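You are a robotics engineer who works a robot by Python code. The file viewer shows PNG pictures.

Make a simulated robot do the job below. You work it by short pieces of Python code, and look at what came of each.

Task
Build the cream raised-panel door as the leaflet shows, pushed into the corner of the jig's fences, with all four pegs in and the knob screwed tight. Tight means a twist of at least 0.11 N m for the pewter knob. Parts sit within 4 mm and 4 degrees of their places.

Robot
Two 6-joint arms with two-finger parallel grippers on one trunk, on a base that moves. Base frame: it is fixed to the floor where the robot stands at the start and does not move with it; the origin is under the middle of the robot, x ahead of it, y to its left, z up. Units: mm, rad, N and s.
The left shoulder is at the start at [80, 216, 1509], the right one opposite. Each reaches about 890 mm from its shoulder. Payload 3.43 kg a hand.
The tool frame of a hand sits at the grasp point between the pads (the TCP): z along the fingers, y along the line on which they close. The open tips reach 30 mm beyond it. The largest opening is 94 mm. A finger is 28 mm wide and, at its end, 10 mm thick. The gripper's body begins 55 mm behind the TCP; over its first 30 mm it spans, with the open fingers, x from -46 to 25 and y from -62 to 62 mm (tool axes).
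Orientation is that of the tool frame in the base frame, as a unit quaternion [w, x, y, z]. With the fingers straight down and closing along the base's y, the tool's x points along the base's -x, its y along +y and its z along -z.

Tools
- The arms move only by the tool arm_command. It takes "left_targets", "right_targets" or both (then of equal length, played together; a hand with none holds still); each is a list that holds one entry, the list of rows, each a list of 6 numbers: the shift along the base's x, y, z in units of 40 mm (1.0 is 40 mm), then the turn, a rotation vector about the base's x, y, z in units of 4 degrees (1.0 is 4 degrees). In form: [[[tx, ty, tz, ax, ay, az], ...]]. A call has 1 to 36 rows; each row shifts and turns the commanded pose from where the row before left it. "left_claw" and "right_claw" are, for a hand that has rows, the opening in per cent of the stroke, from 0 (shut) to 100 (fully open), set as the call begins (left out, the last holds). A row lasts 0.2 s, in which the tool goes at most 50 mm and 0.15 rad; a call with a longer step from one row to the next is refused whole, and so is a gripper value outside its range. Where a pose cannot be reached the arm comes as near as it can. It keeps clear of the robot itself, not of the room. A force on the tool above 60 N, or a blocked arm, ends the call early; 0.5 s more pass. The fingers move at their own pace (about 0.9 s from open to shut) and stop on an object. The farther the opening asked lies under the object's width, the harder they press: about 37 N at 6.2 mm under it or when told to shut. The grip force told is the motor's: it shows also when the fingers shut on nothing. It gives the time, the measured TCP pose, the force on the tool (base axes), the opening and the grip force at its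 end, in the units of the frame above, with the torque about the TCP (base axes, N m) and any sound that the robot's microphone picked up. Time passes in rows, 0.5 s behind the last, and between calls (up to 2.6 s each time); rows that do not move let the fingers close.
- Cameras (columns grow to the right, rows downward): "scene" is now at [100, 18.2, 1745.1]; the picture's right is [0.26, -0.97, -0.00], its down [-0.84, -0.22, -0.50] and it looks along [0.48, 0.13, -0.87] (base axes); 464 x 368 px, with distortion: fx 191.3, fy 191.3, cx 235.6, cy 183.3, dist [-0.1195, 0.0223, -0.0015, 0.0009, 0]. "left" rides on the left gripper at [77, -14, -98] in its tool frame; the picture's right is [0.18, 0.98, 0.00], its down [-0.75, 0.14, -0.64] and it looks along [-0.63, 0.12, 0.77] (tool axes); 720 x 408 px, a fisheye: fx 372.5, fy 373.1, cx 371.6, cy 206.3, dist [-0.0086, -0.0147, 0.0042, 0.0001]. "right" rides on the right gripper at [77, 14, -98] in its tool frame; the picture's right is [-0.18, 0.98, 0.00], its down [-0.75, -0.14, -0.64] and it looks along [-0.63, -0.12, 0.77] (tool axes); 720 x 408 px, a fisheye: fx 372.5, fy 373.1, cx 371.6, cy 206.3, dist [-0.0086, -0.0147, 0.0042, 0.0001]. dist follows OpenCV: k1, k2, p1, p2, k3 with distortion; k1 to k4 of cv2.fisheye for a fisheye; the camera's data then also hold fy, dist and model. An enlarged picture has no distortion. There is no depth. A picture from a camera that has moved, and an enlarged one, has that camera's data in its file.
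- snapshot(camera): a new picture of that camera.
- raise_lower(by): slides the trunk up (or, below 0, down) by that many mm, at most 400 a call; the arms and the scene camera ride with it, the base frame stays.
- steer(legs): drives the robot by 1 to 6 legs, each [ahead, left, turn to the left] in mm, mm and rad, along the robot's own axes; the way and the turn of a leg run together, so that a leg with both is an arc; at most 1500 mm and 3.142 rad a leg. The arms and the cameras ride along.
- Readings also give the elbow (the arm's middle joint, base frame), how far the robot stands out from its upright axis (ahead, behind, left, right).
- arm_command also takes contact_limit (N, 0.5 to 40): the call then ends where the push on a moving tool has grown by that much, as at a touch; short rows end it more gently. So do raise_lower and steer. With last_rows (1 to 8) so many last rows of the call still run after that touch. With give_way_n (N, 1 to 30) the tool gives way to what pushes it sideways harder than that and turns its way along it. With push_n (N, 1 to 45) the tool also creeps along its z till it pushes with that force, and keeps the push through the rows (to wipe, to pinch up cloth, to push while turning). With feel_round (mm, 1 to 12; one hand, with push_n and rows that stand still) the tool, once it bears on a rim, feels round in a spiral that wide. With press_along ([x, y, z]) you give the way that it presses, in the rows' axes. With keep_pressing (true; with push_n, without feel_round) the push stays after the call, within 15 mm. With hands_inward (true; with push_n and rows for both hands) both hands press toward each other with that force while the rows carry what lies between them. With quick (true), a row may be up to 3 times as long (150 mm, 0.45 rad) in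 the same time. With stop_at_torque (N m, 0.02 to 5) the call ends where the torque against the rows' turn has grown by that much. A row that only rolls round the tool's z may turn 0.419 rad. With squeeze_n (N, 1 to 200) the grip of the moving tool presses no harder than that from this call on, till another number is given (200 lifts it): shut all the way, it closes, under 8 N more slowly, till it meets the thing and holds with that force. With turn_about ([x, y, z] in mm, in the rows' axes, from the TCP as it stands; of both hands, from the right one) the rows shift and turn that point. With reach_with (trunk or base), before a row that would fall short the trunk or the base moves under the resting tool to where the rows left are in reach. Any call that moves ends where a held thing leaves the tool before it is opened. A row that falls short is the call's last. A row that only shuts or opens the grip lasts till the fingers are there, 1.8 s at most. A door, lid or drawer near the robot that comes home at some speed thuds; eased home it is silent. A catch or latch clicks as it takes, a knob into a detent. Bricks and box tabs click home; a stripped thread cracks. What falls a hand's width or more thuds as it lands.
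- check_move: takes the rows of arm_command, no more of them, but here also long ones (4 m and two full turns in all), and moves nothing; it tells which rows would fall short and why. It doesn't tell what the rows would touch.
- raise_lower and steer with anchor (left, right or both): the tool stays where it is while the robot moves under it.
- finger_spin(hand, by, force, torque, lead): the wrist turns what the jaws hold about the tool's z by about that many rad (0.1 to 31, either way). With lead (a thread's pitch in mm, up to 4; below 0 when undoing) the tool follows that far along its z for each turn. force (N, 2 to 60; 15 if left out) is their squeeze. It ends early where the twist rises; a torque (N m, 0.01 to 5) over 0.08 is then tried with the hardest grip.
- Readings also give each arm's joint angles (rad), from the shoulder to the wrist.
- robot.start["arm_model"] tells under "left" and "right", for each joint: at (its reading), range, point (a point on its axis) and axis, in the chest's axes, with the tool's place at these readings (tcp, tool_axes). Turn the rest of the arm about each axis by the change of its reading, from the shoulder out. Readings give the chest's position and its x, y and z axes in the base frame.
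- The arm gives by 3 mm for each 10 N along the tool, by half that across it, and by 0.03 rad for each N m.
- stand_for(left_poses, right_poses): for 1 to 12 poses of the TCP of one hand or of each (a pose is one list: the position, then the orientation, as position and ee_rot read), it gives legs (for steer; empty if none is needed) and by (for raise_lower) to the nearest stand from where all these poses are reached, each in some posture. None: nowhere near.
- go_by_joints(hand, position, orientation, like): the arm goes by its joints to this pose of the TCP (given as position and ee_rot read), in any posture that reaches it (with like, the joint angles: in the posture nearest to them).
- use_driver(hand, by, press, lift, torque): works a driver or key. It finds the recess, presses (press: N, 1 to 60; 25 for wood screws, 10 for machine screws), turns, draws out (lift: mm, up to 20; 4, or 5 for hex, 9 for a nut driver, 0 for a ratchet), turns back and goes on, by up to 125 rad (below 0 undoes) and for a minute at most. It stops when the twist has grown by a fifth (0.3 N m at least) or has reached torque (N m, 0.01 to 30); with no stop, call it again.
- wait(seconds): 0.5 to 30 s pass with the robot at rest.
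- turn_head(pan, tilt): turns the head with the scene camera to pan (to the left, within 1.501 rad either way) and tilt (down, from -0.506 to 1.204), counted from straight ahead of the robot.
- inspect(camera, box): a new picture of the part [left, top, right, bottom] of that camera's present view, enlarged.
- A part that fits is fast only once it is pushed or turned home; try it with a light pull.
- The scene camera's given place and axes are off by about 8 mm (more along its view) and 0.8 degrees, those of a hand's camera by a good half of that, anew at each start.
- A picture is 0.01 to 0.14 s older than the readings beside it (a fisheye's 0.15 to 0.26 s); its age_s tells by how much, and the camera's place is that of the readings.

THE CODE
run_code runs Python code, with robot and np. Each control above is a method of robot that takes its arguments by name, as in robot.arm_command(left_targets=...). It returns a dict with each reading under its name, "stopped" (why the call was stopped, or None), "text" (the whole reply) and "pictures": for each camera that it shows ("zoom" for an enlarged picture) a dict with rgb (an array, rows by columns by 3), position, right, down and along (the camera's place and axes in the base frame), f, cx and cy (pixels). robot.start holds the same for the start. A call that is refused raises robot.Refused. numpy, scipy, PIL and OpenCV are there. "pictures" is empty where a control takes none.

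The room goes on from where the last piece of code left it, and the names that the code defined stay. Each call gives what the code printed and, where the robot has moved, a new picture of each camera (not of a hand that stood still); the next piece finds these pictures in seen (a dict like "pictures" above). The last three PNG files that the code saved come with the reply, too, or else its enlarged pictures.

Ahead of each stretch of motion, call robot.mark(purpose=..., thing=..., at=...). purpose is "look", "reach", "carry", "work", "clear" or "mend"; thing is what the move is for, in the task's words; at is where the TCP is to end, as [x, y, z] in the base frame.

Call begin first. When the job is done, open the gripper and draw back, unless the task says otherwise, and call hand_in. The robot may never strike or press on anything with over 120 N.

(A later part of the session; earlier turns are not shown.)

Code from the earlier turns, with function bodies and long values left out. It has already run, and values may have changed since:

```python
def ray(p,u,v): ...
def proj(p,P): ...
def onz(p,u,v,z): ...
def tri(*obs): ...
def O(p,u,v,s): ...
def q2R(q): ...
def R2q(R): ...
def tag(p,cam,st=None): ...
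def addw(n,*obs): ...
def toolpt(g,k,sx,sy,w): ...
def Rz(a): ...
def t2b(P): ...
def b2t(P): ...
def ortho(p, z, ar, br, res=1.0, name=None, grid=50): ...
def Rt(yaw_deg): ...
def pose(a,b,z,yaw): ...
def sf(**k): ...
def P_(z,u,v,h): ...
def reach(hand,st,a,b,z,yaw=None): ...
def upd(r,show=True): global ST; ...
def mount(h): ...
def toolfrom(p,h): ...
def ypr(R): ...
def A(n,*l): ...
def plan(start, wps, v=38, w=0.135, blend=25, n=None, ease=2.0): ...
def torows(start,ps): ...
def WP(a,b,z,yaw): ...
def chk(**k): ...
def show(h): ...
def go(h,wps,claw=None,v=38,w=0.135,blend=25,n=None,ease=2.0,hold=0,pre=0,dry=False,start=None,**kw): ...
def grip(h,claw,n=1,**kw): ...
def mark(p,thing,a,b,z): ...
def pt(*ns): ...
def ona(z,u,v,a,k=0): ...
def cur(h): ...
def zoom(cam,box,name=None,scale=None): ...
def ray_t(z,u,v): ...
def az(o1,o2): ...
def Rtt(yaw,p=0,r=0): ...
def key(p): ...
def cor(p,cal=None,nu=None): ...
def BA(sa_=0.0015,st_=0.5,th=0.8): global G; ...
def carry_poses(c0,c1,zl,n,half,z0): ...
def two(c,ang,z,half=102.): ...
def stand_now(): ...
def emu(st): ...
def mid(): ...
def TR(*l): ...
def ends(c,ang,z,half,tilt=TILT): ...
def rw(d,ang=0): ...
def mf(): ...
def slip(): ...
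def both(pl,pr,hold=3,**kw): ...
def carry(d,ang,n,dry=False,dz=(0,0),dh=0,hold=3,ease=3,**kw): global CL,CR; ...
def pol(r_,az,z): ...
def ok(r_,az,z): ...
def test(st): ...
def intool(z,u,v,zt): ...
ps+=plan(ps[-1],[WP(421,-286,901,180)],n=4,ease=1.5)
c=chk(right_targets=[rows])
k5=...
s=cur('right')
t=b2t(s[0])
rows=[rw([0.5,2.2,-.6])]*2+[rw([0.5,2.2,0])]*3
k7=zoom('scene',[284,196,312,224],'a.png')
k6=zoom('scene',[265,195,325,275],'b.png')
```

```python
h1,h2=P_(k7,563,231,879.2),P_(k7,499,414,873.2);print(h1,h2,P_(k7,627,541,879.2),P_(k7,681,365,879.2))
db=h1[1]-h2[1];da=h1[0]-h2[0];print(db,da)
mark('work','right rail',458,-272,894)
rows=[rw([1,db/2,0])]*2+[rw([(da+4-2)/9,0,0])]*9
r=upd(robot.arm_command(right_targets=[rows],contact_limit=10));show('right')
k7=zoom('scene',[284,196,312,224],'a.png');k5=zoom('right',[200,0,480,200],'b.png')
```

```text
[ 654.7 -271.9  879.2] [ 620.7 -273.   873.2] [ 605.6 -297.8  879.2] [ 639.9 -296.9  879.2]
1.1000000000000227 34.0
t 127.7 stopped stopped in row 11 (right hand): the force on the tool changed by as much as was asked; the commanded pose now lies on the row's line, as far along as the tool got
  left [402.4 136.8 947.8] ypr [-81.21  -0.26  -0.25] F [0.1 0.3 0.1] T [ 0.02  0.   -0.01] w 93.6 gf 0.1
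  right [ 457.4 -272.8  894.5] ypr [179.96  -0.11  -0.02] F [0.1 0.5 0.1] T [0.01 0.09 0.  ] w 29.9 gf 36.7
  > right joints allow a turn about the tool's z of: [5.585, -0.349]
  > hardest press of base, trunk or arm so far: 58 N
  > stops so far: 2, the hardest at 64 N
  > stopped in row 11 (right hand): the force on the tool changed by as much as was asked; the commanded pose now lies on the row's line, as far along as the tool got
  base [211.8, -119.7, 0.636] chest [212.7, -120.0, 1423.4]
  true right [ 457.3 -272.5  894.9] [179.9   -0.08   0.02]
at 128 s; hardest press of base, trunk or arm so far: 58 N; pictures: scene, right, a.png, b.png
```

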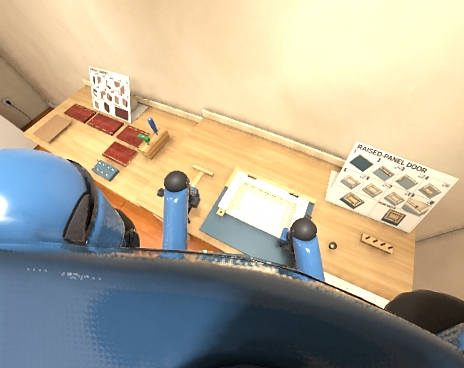

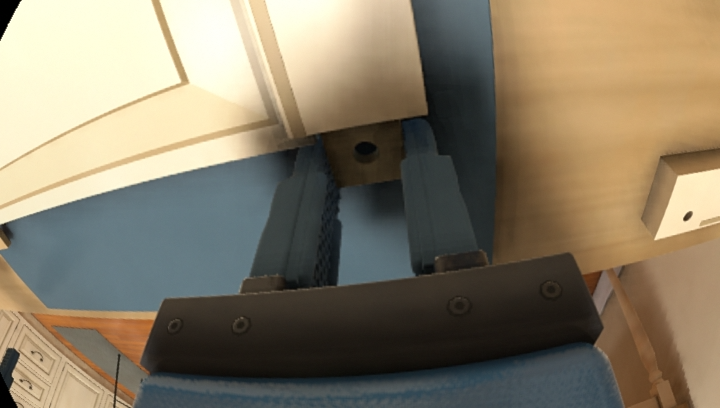

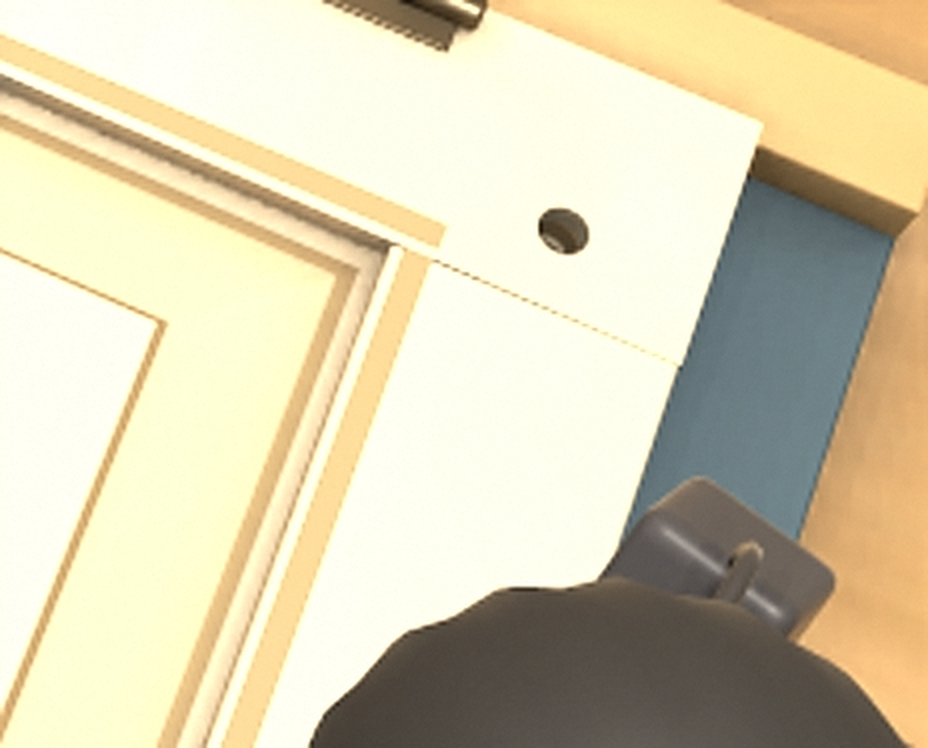

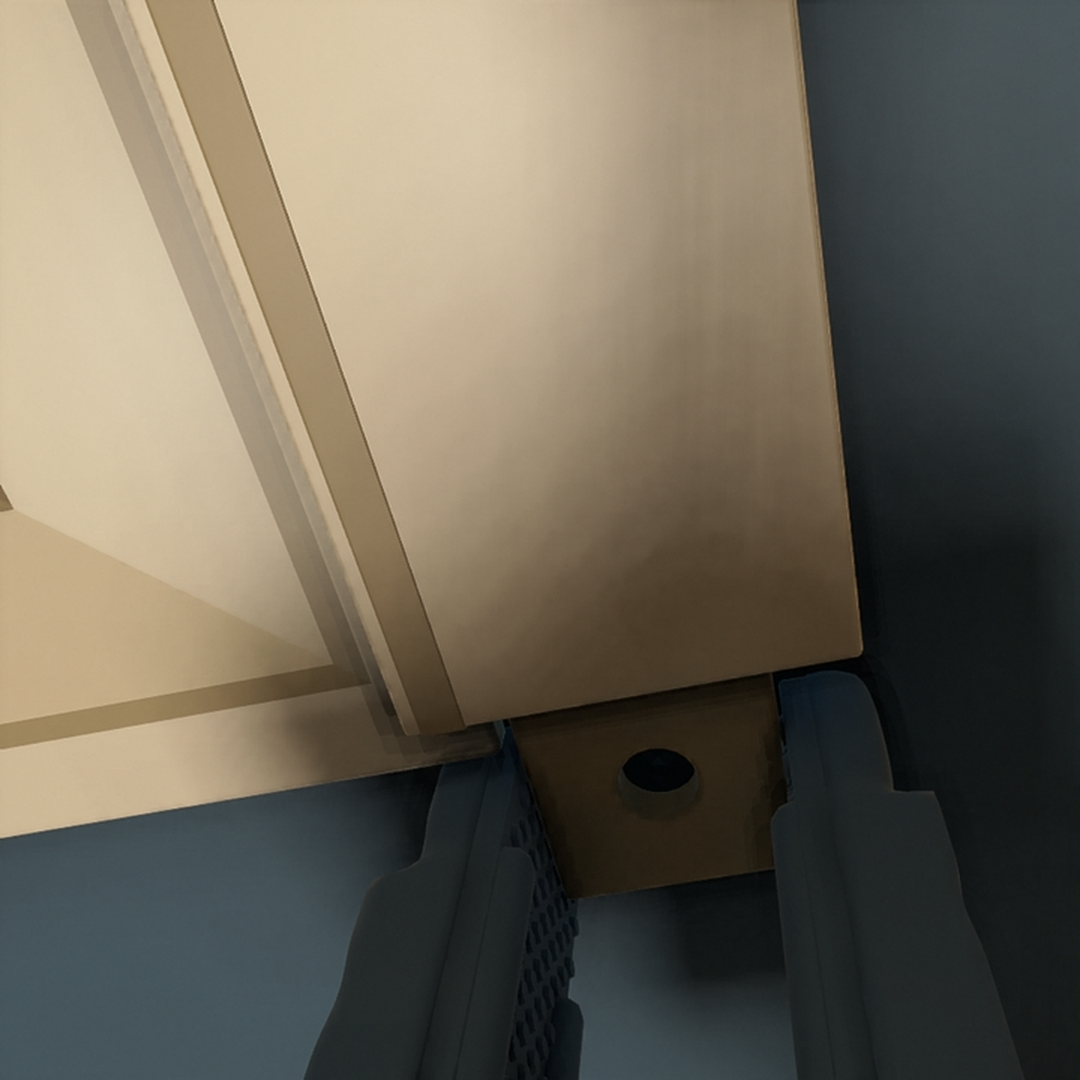

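```python
print('near tenon hole',P_(k5,659,785,873.5))
mark('clear','right rail',450,-272,930)
s=cur('right');t=b2t(s[0])
ps=[s]*2+plan(s,[WP(t[0]-7,t[1],t[2]+1.5,180)],n=2,ease=.5)
ps+=plan(ps[-1],[WP(t[0]-7,t[1],932,180)],n=3,ease=1)
rows1=torows(s,ps);e=ps[-1]
ps=plan(e,[WP(510,-420,934,145),WP(490,-600,932,100),WP(400.4,-645,925,90)],v=38,w=.14,blend=70,ease=1.5)
ps+=plan(ps[-1],[WP(400.4,-645,908,90)],n=2,ease=1)
rows2=torows(e,ps);c=chk(right_targets=[rows1+rows2])
if c['text'].startswith('every'):
    r=upd(robot.arm_command(right_targets=[rows1],right_claw=72),False)
    mark('reach','knob stile',400.4,-645,883.5)
    r=upd(robot.arm_command(right_targets=[rows2]));show('right')
    k5=zoom('right',[200,0,540,310],'a.png');k6=zoom('scene',[205,160,320,262],'b.png')
```

```text
near tenon hole [ 464.5 -272.3  873.5]
every row is in reach
t 133.9 stopped None
  left [402.5 136.7 947.8] ypr [-81.21  -0.26  -0.25] F [0.7 0.5 0.1] T [-0.   -0.01  0.  ] w 93.6 gf 0.0
  right [ 401.8 -647.3  905.8] ypr [89.75  0.07 -0.32] F [ 0.4  0.3 -0.2] T [-0.01  0.02  0.03] w 68.1 gf 0.0
  > right joints allow a turn about the tool's z of: [5.585, -0.349]
  > hardest press of base, trunk or arm so far: 58 N
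  > stops so far: 2, the hardest at 64 N
  base [211.7, -119.8, 0.636] chest [212.9, -120.1, 1423.4]
  true right [ 401.8 -646.9  906. ] [89.7  -0.07 -0.32]
at 134 s; hardest press of base, trunk or arm so far: 58 N; pictures: scene, right, a.png, b.png
```

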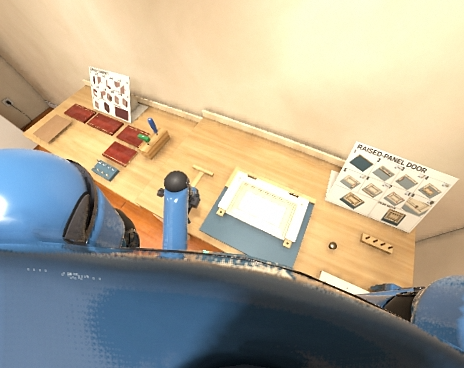

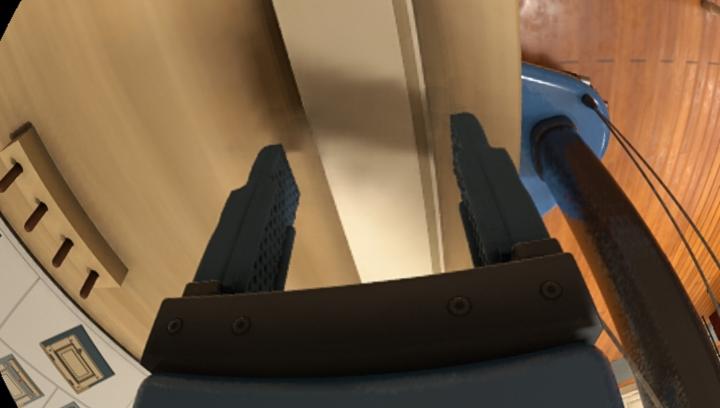

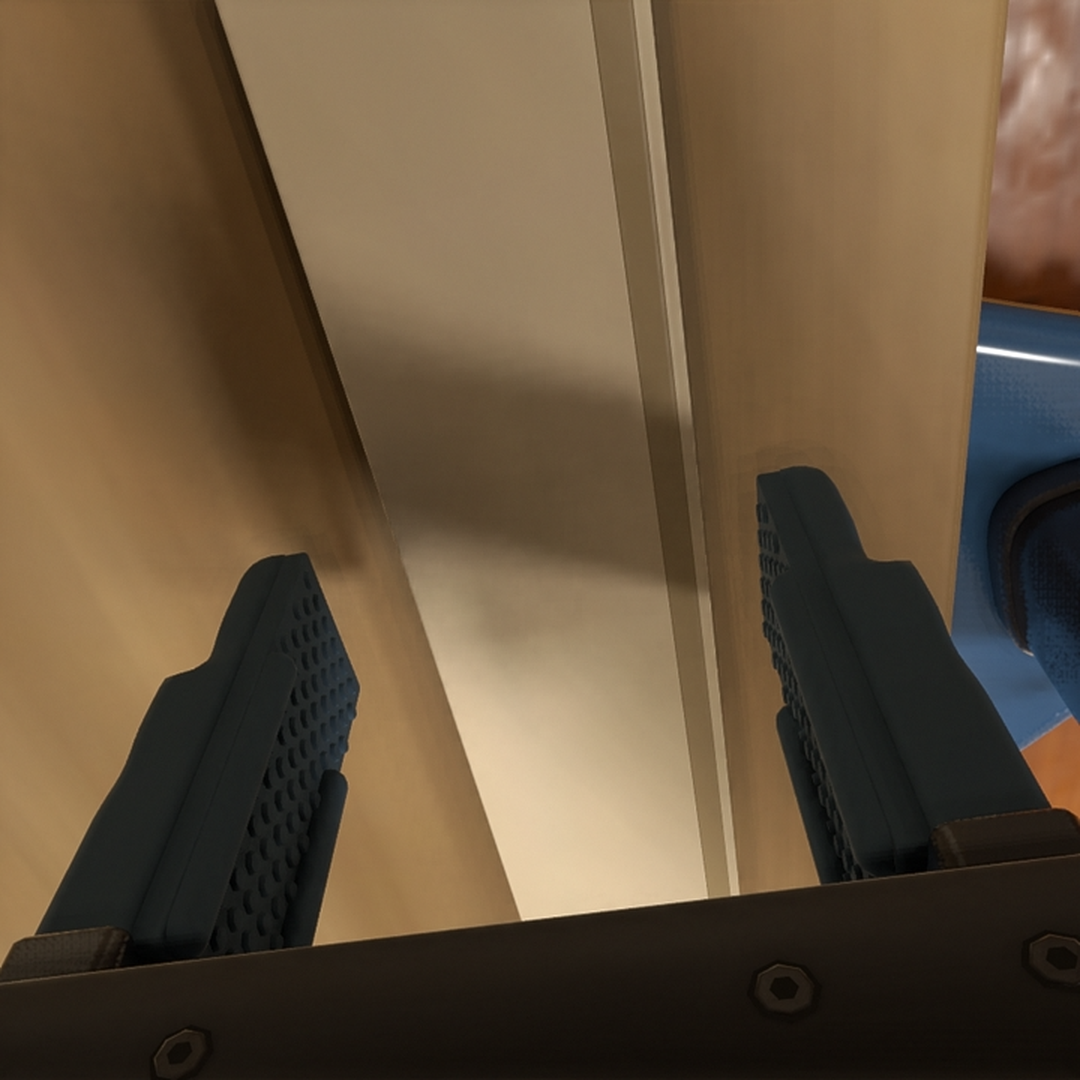

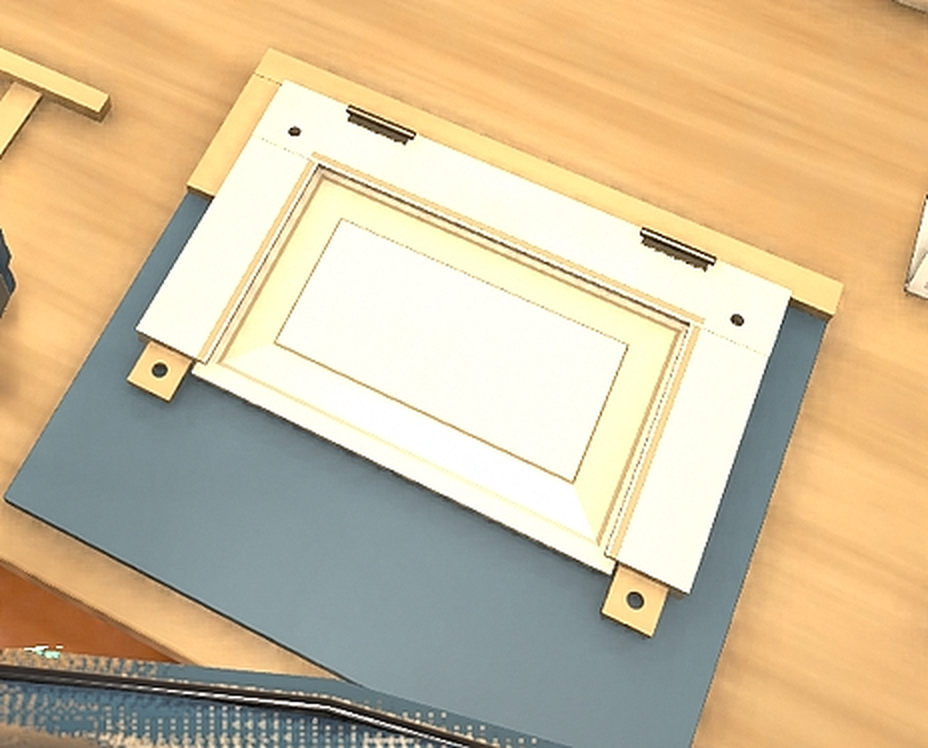

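```python
print('tenon holes',P_(k6,160,370,873.3),P_(k6,635,600,873.3),'stile holes',P_(k6,294,131,879.2),P_(k6,737,320,879.2))
print('tips',[P_(k6,u,v,873.3) for u,v in((127,382),(168,400),(601,611),(653,635))],'panel',P_(k6,191,372,873),P_(k6,612,575,873))
print('stile',[P_(k5,u,v,868.3) for u,v in((215,0),(522,920),(651,0),(739,895))])
r=go('right',[(400.6,-645,884,90)],n=4,ease=1.5)
r=grip('right',40)
k5=zoom('right',[200,0,540,310],'a.png');k8=zoom('scene',[310,255,370,305],'b.png')
```

```text
tenon holes [464.5  38.9 873.3] [ 464.5 -271.6  873.3] stile holes [654.9  39.4 879.2] [ 654.9 -271.4  879.2]
tips [array([448.4,  53.4, 873.3]), array([449.5,  24.9, 873.3]), array([ 450. , -256.4,  873.3]), array([ 450.7, -287. ,  873.3])] panel [472.1  21.  873. ] [ 472.  -255.2  873. ]
stile [array([ 424.7, -727.8,  868.3]), array([ 424.3, -556.2,  868.3]), array([ 375. , -718.2,  868.3]), array([ 375.2, -556. ,  868.3])]
t 135.2 stopped None
  left [402.5 136.8 947.8] ypr [-81.21  -0.26  -0.25] F [-0.8  0.6  0.5] T [0.   0.01 0.01] w 93.6 gf 0.0
  right [ 398.8 -643.3  885.2] ypr [90.32  0.22  0.13] F [-0.3  0.4 -0.3] T [-0.01  0.04  0.  ] w 68.1 gf 0.0
  > right joints allow a turn about the tool's z of: [5.585, -0.349]
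  > hardest press of base, trunk or arm so far: 58 N
  > stops so far: 2, the hardest at 64 N
  base [211.7, -119.8, 0.636] chest [212.8, -120.0, 1423.4]
  true right [ 398.7 -643.3  884.9] [90.24  0.13  0.15]
t 135.9 stopped None
  left [402.6 136.8 947.8] ypr [-81.21  -0.26  -0.25] F [-0.3  0.4  0.3] T [-0.   -0.01  0.  ] w 93.6 gf 0.1
  right [ 399.  -643.3  885. ] ypr [90.32  0.22  0.13] F [ 0.8 -0.5  1.3] T [-0.03  0.    0.03] w 49.7 gf 37.4
  > left_mean force: [-0.12, 0.03, 0.22]
  > right_mean force: [0.3, 0.05, 0.0]
  > right joints allow a turn about the tool's z of: [5.585, -0.349]
  > hardest press of base, trunk or arm so far: 58 N
  > stops so far: 2, the hardest at 64 N
  base [211.7, -119.8, 0.636] chest [213.0, -120.0, 1423.4]
  true right [ 398.9 -643.3  884.7] [90.24  0.13  0.14]
at 136 s; hardest press of base, trunk or arm so far: 58 N; pictures: scene, right, a.png, b.png
```

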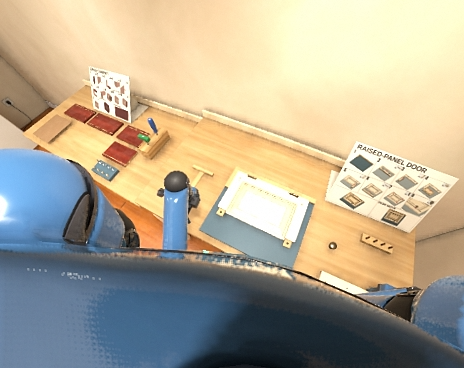

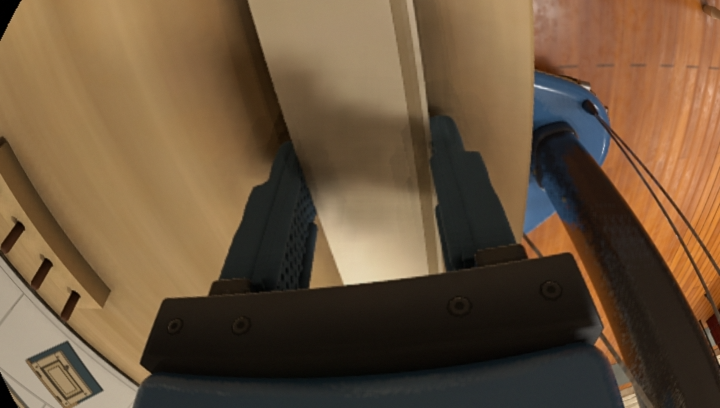

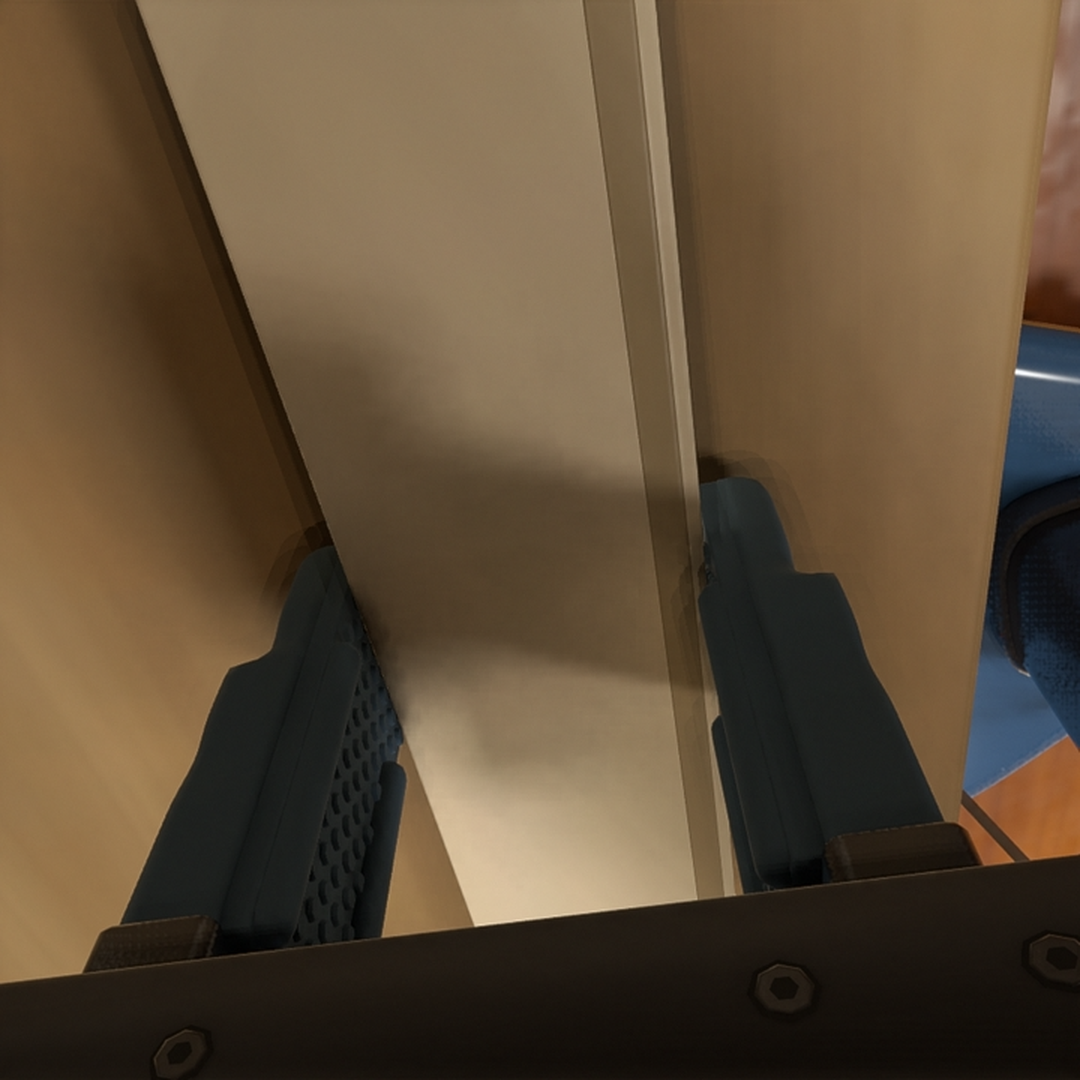

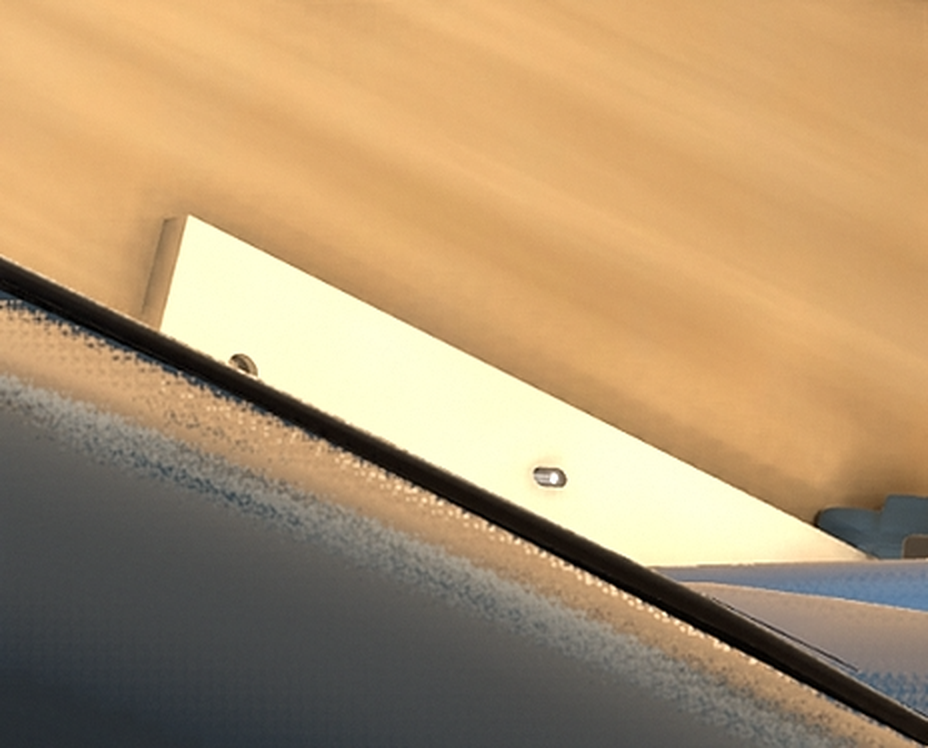

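```python
print(P_(k8,188,214,868.3),P_(k8,243,366,868.3),P_(k8,541,476,868.3))
mark('carry','knob stile',417,-89.3,896)
s=cur('right')
ps=plan(s,[WP(402,-643,934,90)],n=4,ease=1.5)
ps=plan(s,[WP(400,-644,935,90),WP(505,-560,935,52),WP(505,-300,934,-22),WP(417,-89.3,930,-90)],v=38,w=.135,blend=70,ease=2)
ps+=plan(ps[-1],[WP(417,-89.3,903,-90)],n=3,ease=1)
print(np.array([np.r_[b2t(p),ypr(R)[0]] for p,R in ps]).round(0).tolist())
rows=torows(s,ps);print(len(rows));c=chk(right_targets=[rows])
```

```text
[ 423.1 -436.4  868.3] [ 389.1 -461.3  868.3] [ 400.2 -546.6  868.3]
[[399.0, -643.0, 894.0, 90.0], [400.0, -643.0, 915.0, 90.0], [409.0, -637.0, 927.0, 85.0], [428.0, -621.0, 933.0, 77.0], [456.0, -599.0, 935.0, 70.0], [474.0, -582.0, 935.0, 62.0], [487.0, -562.0, 935.0, 55.0], [497.0, -539.0, 935.0, 47.0], [503.0, -515.0, 935.0, 39.0], [505.0, -489.0, 935.0, 32.0], [505.0, -462.0, 935.0, 24.0], [505.0, -435.0, 935.0, 17.0], [505.0, -409.0, 934.0, 9.0], [505.0, -382.0, 934.0, 1.0], [505.0, -356.0, 934.0, -6.0], [503.0, -330.0, 934.0, -14.0], [499.0, -304.0, 934.0, -22.0], [493.0, -279.0, 933.0, -29.0], [486.0, -255.0, 933.0, -37.0], [476.0, -231.0, 933.0, -44.0], [466.0, -207.0, 932.0, -52.0], [456.0, -184.0, 932.0, -60.0], [447.0, -160.0, 931.0, -67.0], [437.0, -136.0, 931.0, -75.0], [427.0, -113.0, 930.0, -82.0], [419.0, -95.0, 930.0, -88.0], [417.0, -89.0, 930.0, -90.0], [417.0, -89.0, 923.0, -90.0], [417.0, -89.0, 910.0, -90.0], [417.0, -89.0, 903.0, -90.0]]
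30
every row is in reach
at 136 s; hardest press of base, trunk or arm so far: 58 N; pictures: scene
```

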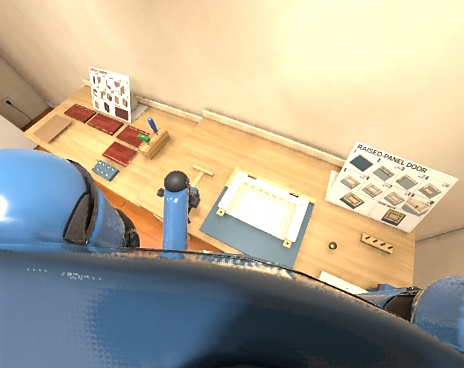

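```python
r=upd(robot.arm_command(right_targets=[rows]));show('right')
k6=zoom('scene',[205,185,320,275],'a.png');k7=zoom('left',[250,170,520,330],'b.png');k8=zoom('scene',[262,225,302,265],'c.png')
```

```text
t 142.2 stopped None
  left [402.7 136.9 947.6] ypr [-81.21  -0.26  -0.25] F [-0.2 -0.6  0.2] T [0.   0.   0.01] w 93.6 gf 0.1
  right [417.7 -89.5 903.7] ypr [-90.09   0.06   0.1 ] F [ 0.1  0.3 -1.4] T [ 0.06 -0.01 -0.04] w 49.7 gf 36.6
  > right joints allow a turn about the tool's z of: [0.175, -5.585]
  > hardest press of base, trunk or arm so far: 58 N
  > stops so far: 2, the hardest at 64 N
  base [211.7, -119.8, 0.636] chest [213.0, -119.7, 1423.4]
  true right [418.  -89.7 903.7] [-90.12   0.     0.04]
at 142 s; hardest press of base, trunk or arm so far: 58 N; pictures: scene, right, a.png, b.png, c.png
```

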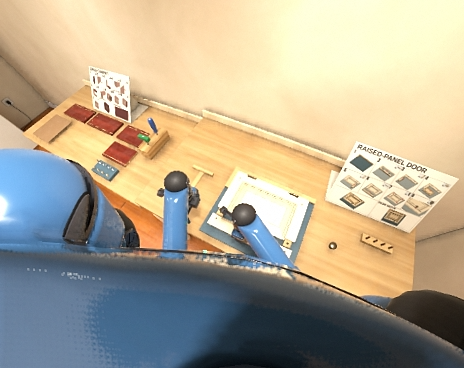

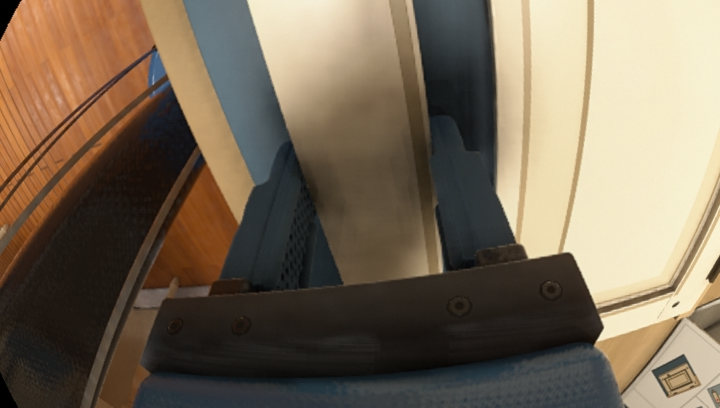

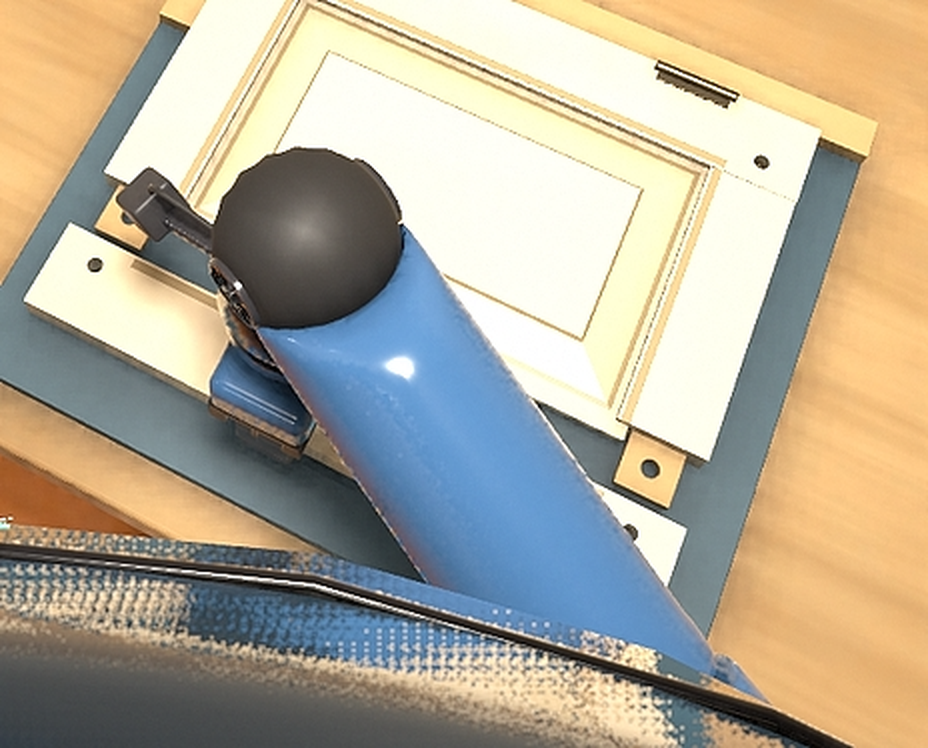

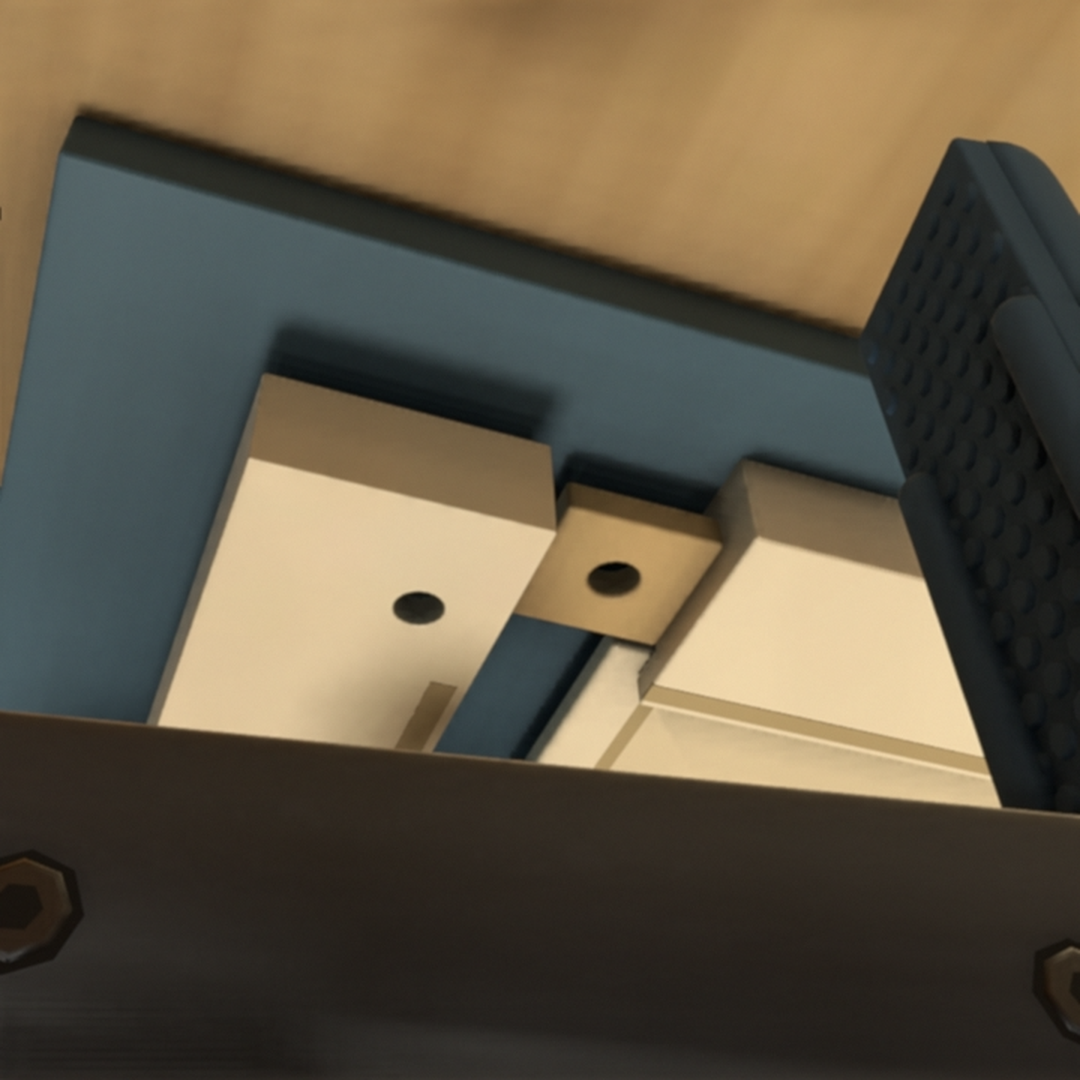

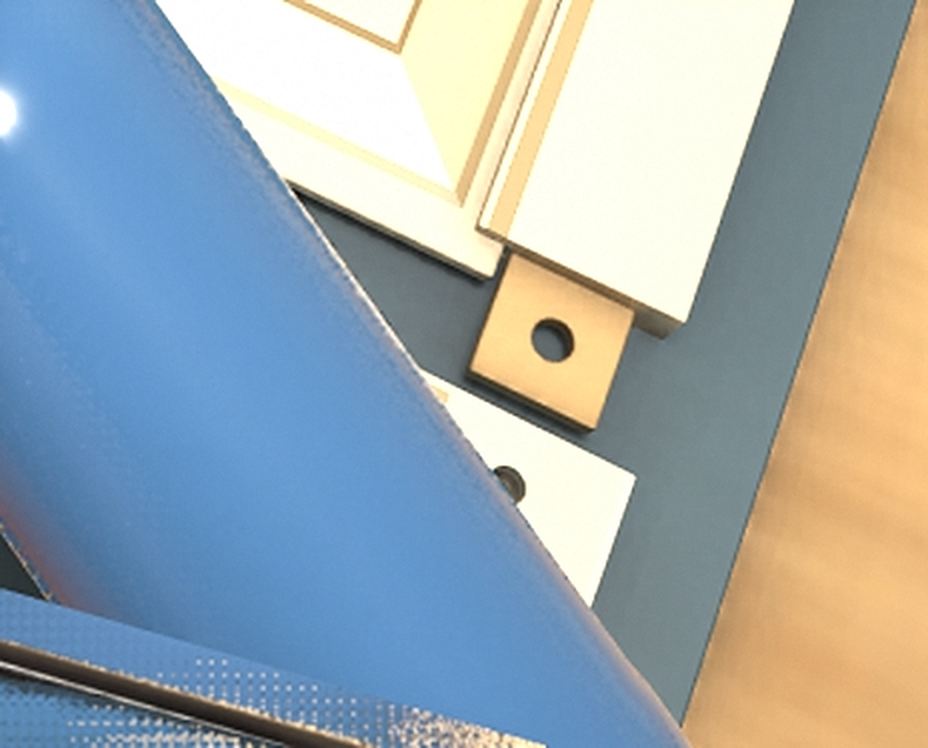

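```python
print('R',P_(k8,507,485,887.3),P_(k8,636,477,887.3),'|',P_(k8,552,341,873.3),P_(k8,686,322,879.2))
print('L',P_(k6,95,264,887.3),P_(k6,71,224,887.3),'|',P_(k6,106,171,879.2))
print('Lcam',P_(k7,419,607,887.3),P_(k7,555,531,887.3),'|',P_(k7,614,578,873.3),P_(k7,758,536,879.2),ona(k7,551,445,P_(k7,555,531,887.3)[1],1),ona(k7,746,461,P_(k7,758,536,879.2)[1],1))
```

```text
R [ 425.9 -271.2  887.3] [ 440.4 -296.2  887.3] | [ 464.2 -271.8  873.3] [ 480.3 -297.   879.2]
L [427.3  39.2 887.3] [441.6  62.8 887.3] | [480.8  63.3 879.2]
Lcam [429.5  34.6 887.3] [444.5  59.8 887.3] | [465.4  37.7 873.3] [481.4  61.9 879.2] [444.8  59.8 867.2] [482.3  61.9 860.6]
at 142 s; hardest press of base, trunk or arm so far: 58 N; pictures: none, as the robot has not moved
```

```python
s=cur('right');t=b2t(s[0])
r=go('right',[(t2b([t[0]+2,t[1]+.3,892]),Rtt(-90.0,.1,.1))],n=6,ease=.5,contact_limit=4)
t=b2t(cur('right')[0]);mark('work','knob stile',432.5,-89.4,895.5)
rows=[rw([1,0,-.7])]*2+[rw([(432.5-t[0]-2)/5,0,0])]*5
r=upd(robot.arm_command(right_targets=[rows],contact_limit=7));show('right')
k6=zoom('scene',[205,185,320,275],'a.png');k7=zoom('left',[250,170,520,330],'b.png')
```

```text
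t 143.9 stopped stopped in row 6 (right hand): the force on the tool changed by as much as was asked; the commanded pose now lies on the row's line, as far along as the tool got
  left [402.9 136.9 947.5] ypr [-81.21  -0.26  -0.25] F [-0.8 -1.2  0.3] T [0.02 0.04 0.01] w 93.6 gf 0.1
  right [419.2 -89.8 896.8] ypr [-90.09   0.16   0.03] F [-0.6 -1.  -1.9] T [ 0.1  -0.02 -0.03] w 49.7 gf 36.9
  > right joints allow a turn about the tool's z of: [0.175, -5.585]
  > hardest press of base, trunk or arm so far: 58 N
  > stops so far: 2, the hardest at 64 N
  > stopped in row 6 (right hand): the force on the tool changed by as much as was asked; the commanded pose now lies on the row's line, as far along as the tool got
  base [211.8, -119.8, 0.636] chest [213.4, -119.6, 1423.3]
  true right [418.8 -90.1 896.3] [-90.16   0.1    0.02]
t 145.1 stopped stopped in row 3 (right hand): the force on the tool changed by as much as was asked; the commanded pose now lies on the row's line, as far along as the tool got
  left [402.6 136.8 947.7] ypr [-81.21  -0.26  -0.25] F [-0.2  0.7  0.4] T [-0.02  0.01 -0.03] w 93.6 gf 0.0
  right [420.2 -89.2 896.4] ypr [-90.09   0.06   0.1 ] F [ 0.4 -0.3 -0.3] T [ 0.1  -0.06  0.02] w 49.7 gf 36.8
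  > right joints allow a turn about the tool's z of: [0.349, -5.585]
  > hardest press of base, trunk or arm so far: 58 N
  > stops so far: 2, the hardest at 64 N
  > stopped in row 3 (right hand): the force on the tool changed by as much as was asked; the commanded pose now lies on the row's line, as far along as the tool got
  base [211.8, -119.8, 0.636] chest [213.0, -120.0, 1423.4]
  true right [419.2 -89.6 896.4] [-90.08  -0.06   0.08]
at 145 s; hardest press of base, trunk or arm so far: 58 N; pictures: scene, right, a.png, b.png
```

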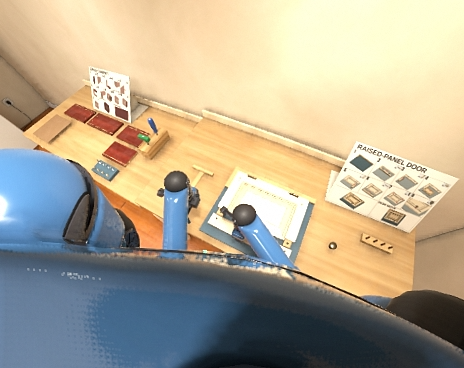

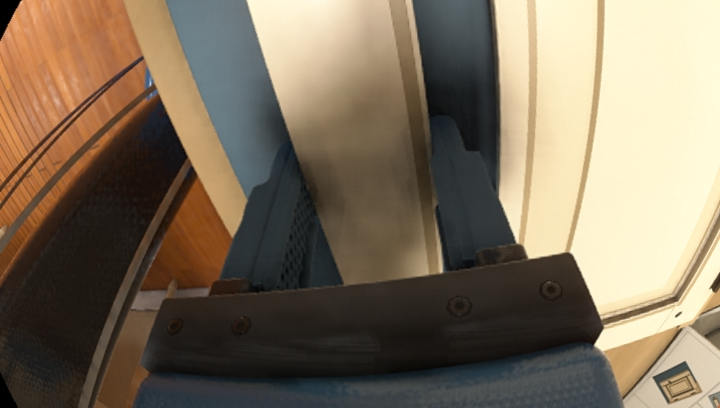

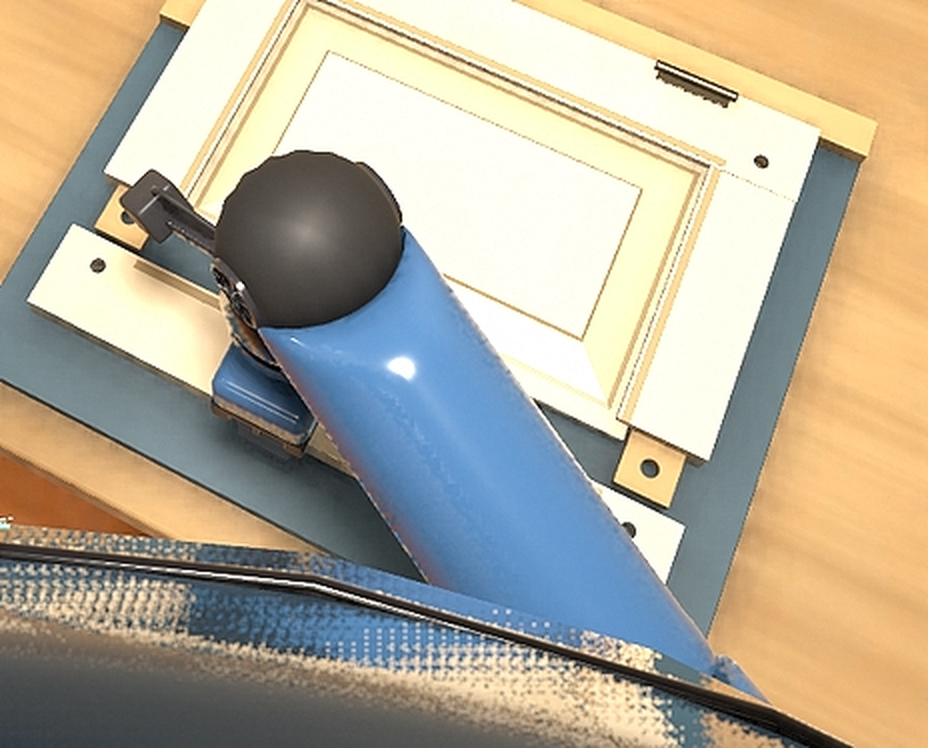

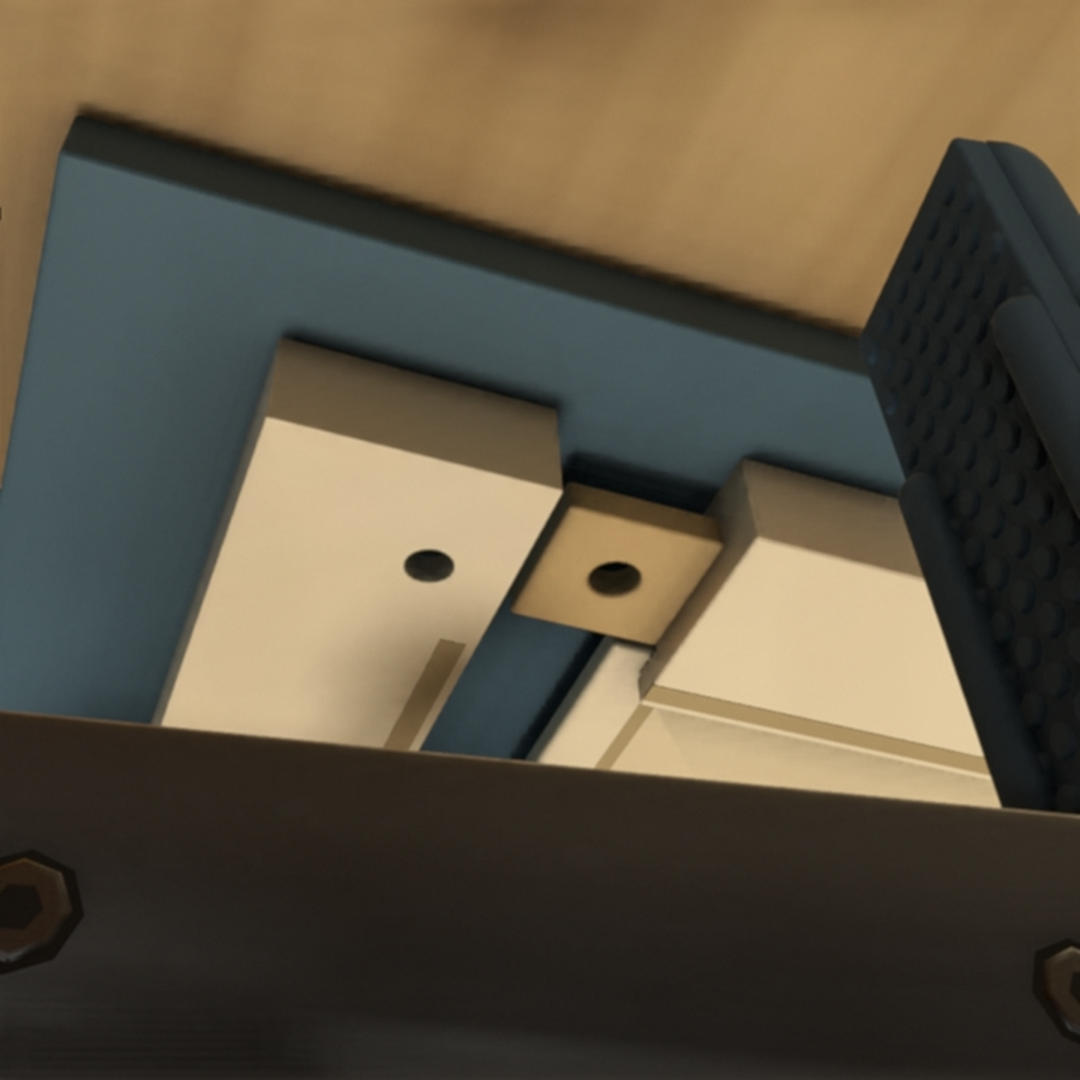

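```python
print('Lcam',P_(k7,429,566,879.2),P_(k7,563,489,879.2),'|',P_(k7,614,578,873.3),P_(k7,758,536,879.2))
print(P_(k6,686,526,879.2),P_(k6,708,461,879.2),P_(k6,74,224,879.2))
t=b2t(cur('right')[0])
rows=[rw([(432.5-t[0])/6,0.08,0])]*6
r=upd(robot.arm_command(right_targets=[rows],contact_limit=9));show('right')
k6=zoom('scene',[205,185,320,275],'a.png');k7=zoom('left',[250,170,520,330],'b.png')
```

```text
Lcam [430.5  35.9 879.2] [445.6  61.3 879.2] | [465.4  37.4 873.3] [481.3  61.6 879.2]
[ 443.7 -296.9  879.2] [ 479.7 -296.8  879.2] [444.6  63.4 879.2]
t 146.4 stopped stopped in row 4 (right hand): the force on the tool changed by as much as was asked; the commanded pose now lies on the row's line, as far along as the tool got
  left [402.6 136.7 947.8] ypr [-81.21  -0.26  -0.25] F [ 0.   0.1 -0.8] T [-0.03 -0.01  0.  ] w 93.6 gf 0.0
  right [424.1 -89.8 897.5] ypr [-90.09  -0.1    0.06] F [-0.8 -0.6  1.1] T [0.   0.05 0.04] w 49.7 gf 36.8
  > right joints allow a turn about the tool's z of: [0.349, -5.585]
  > hardest press of base, trunk or arm so far: 58 N
  > stops so far: 2, the hardest at 64 N
  > stopped in row 4 (right hand): the force on the tool changed by as much as was asked; the commanded pose now lies on the row's line, as far along as the tool got
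  base [211.8, -119.8, 0.636] chest [213.0, -120.2, 1423.4]
  true right [424.3 -89.8 896.2] [-90.08  -0.13   0.  ]
at 146 s; hardest press of base, trunk or arm so far: 58 N; pictures: scene, right, a.png, b.png
```

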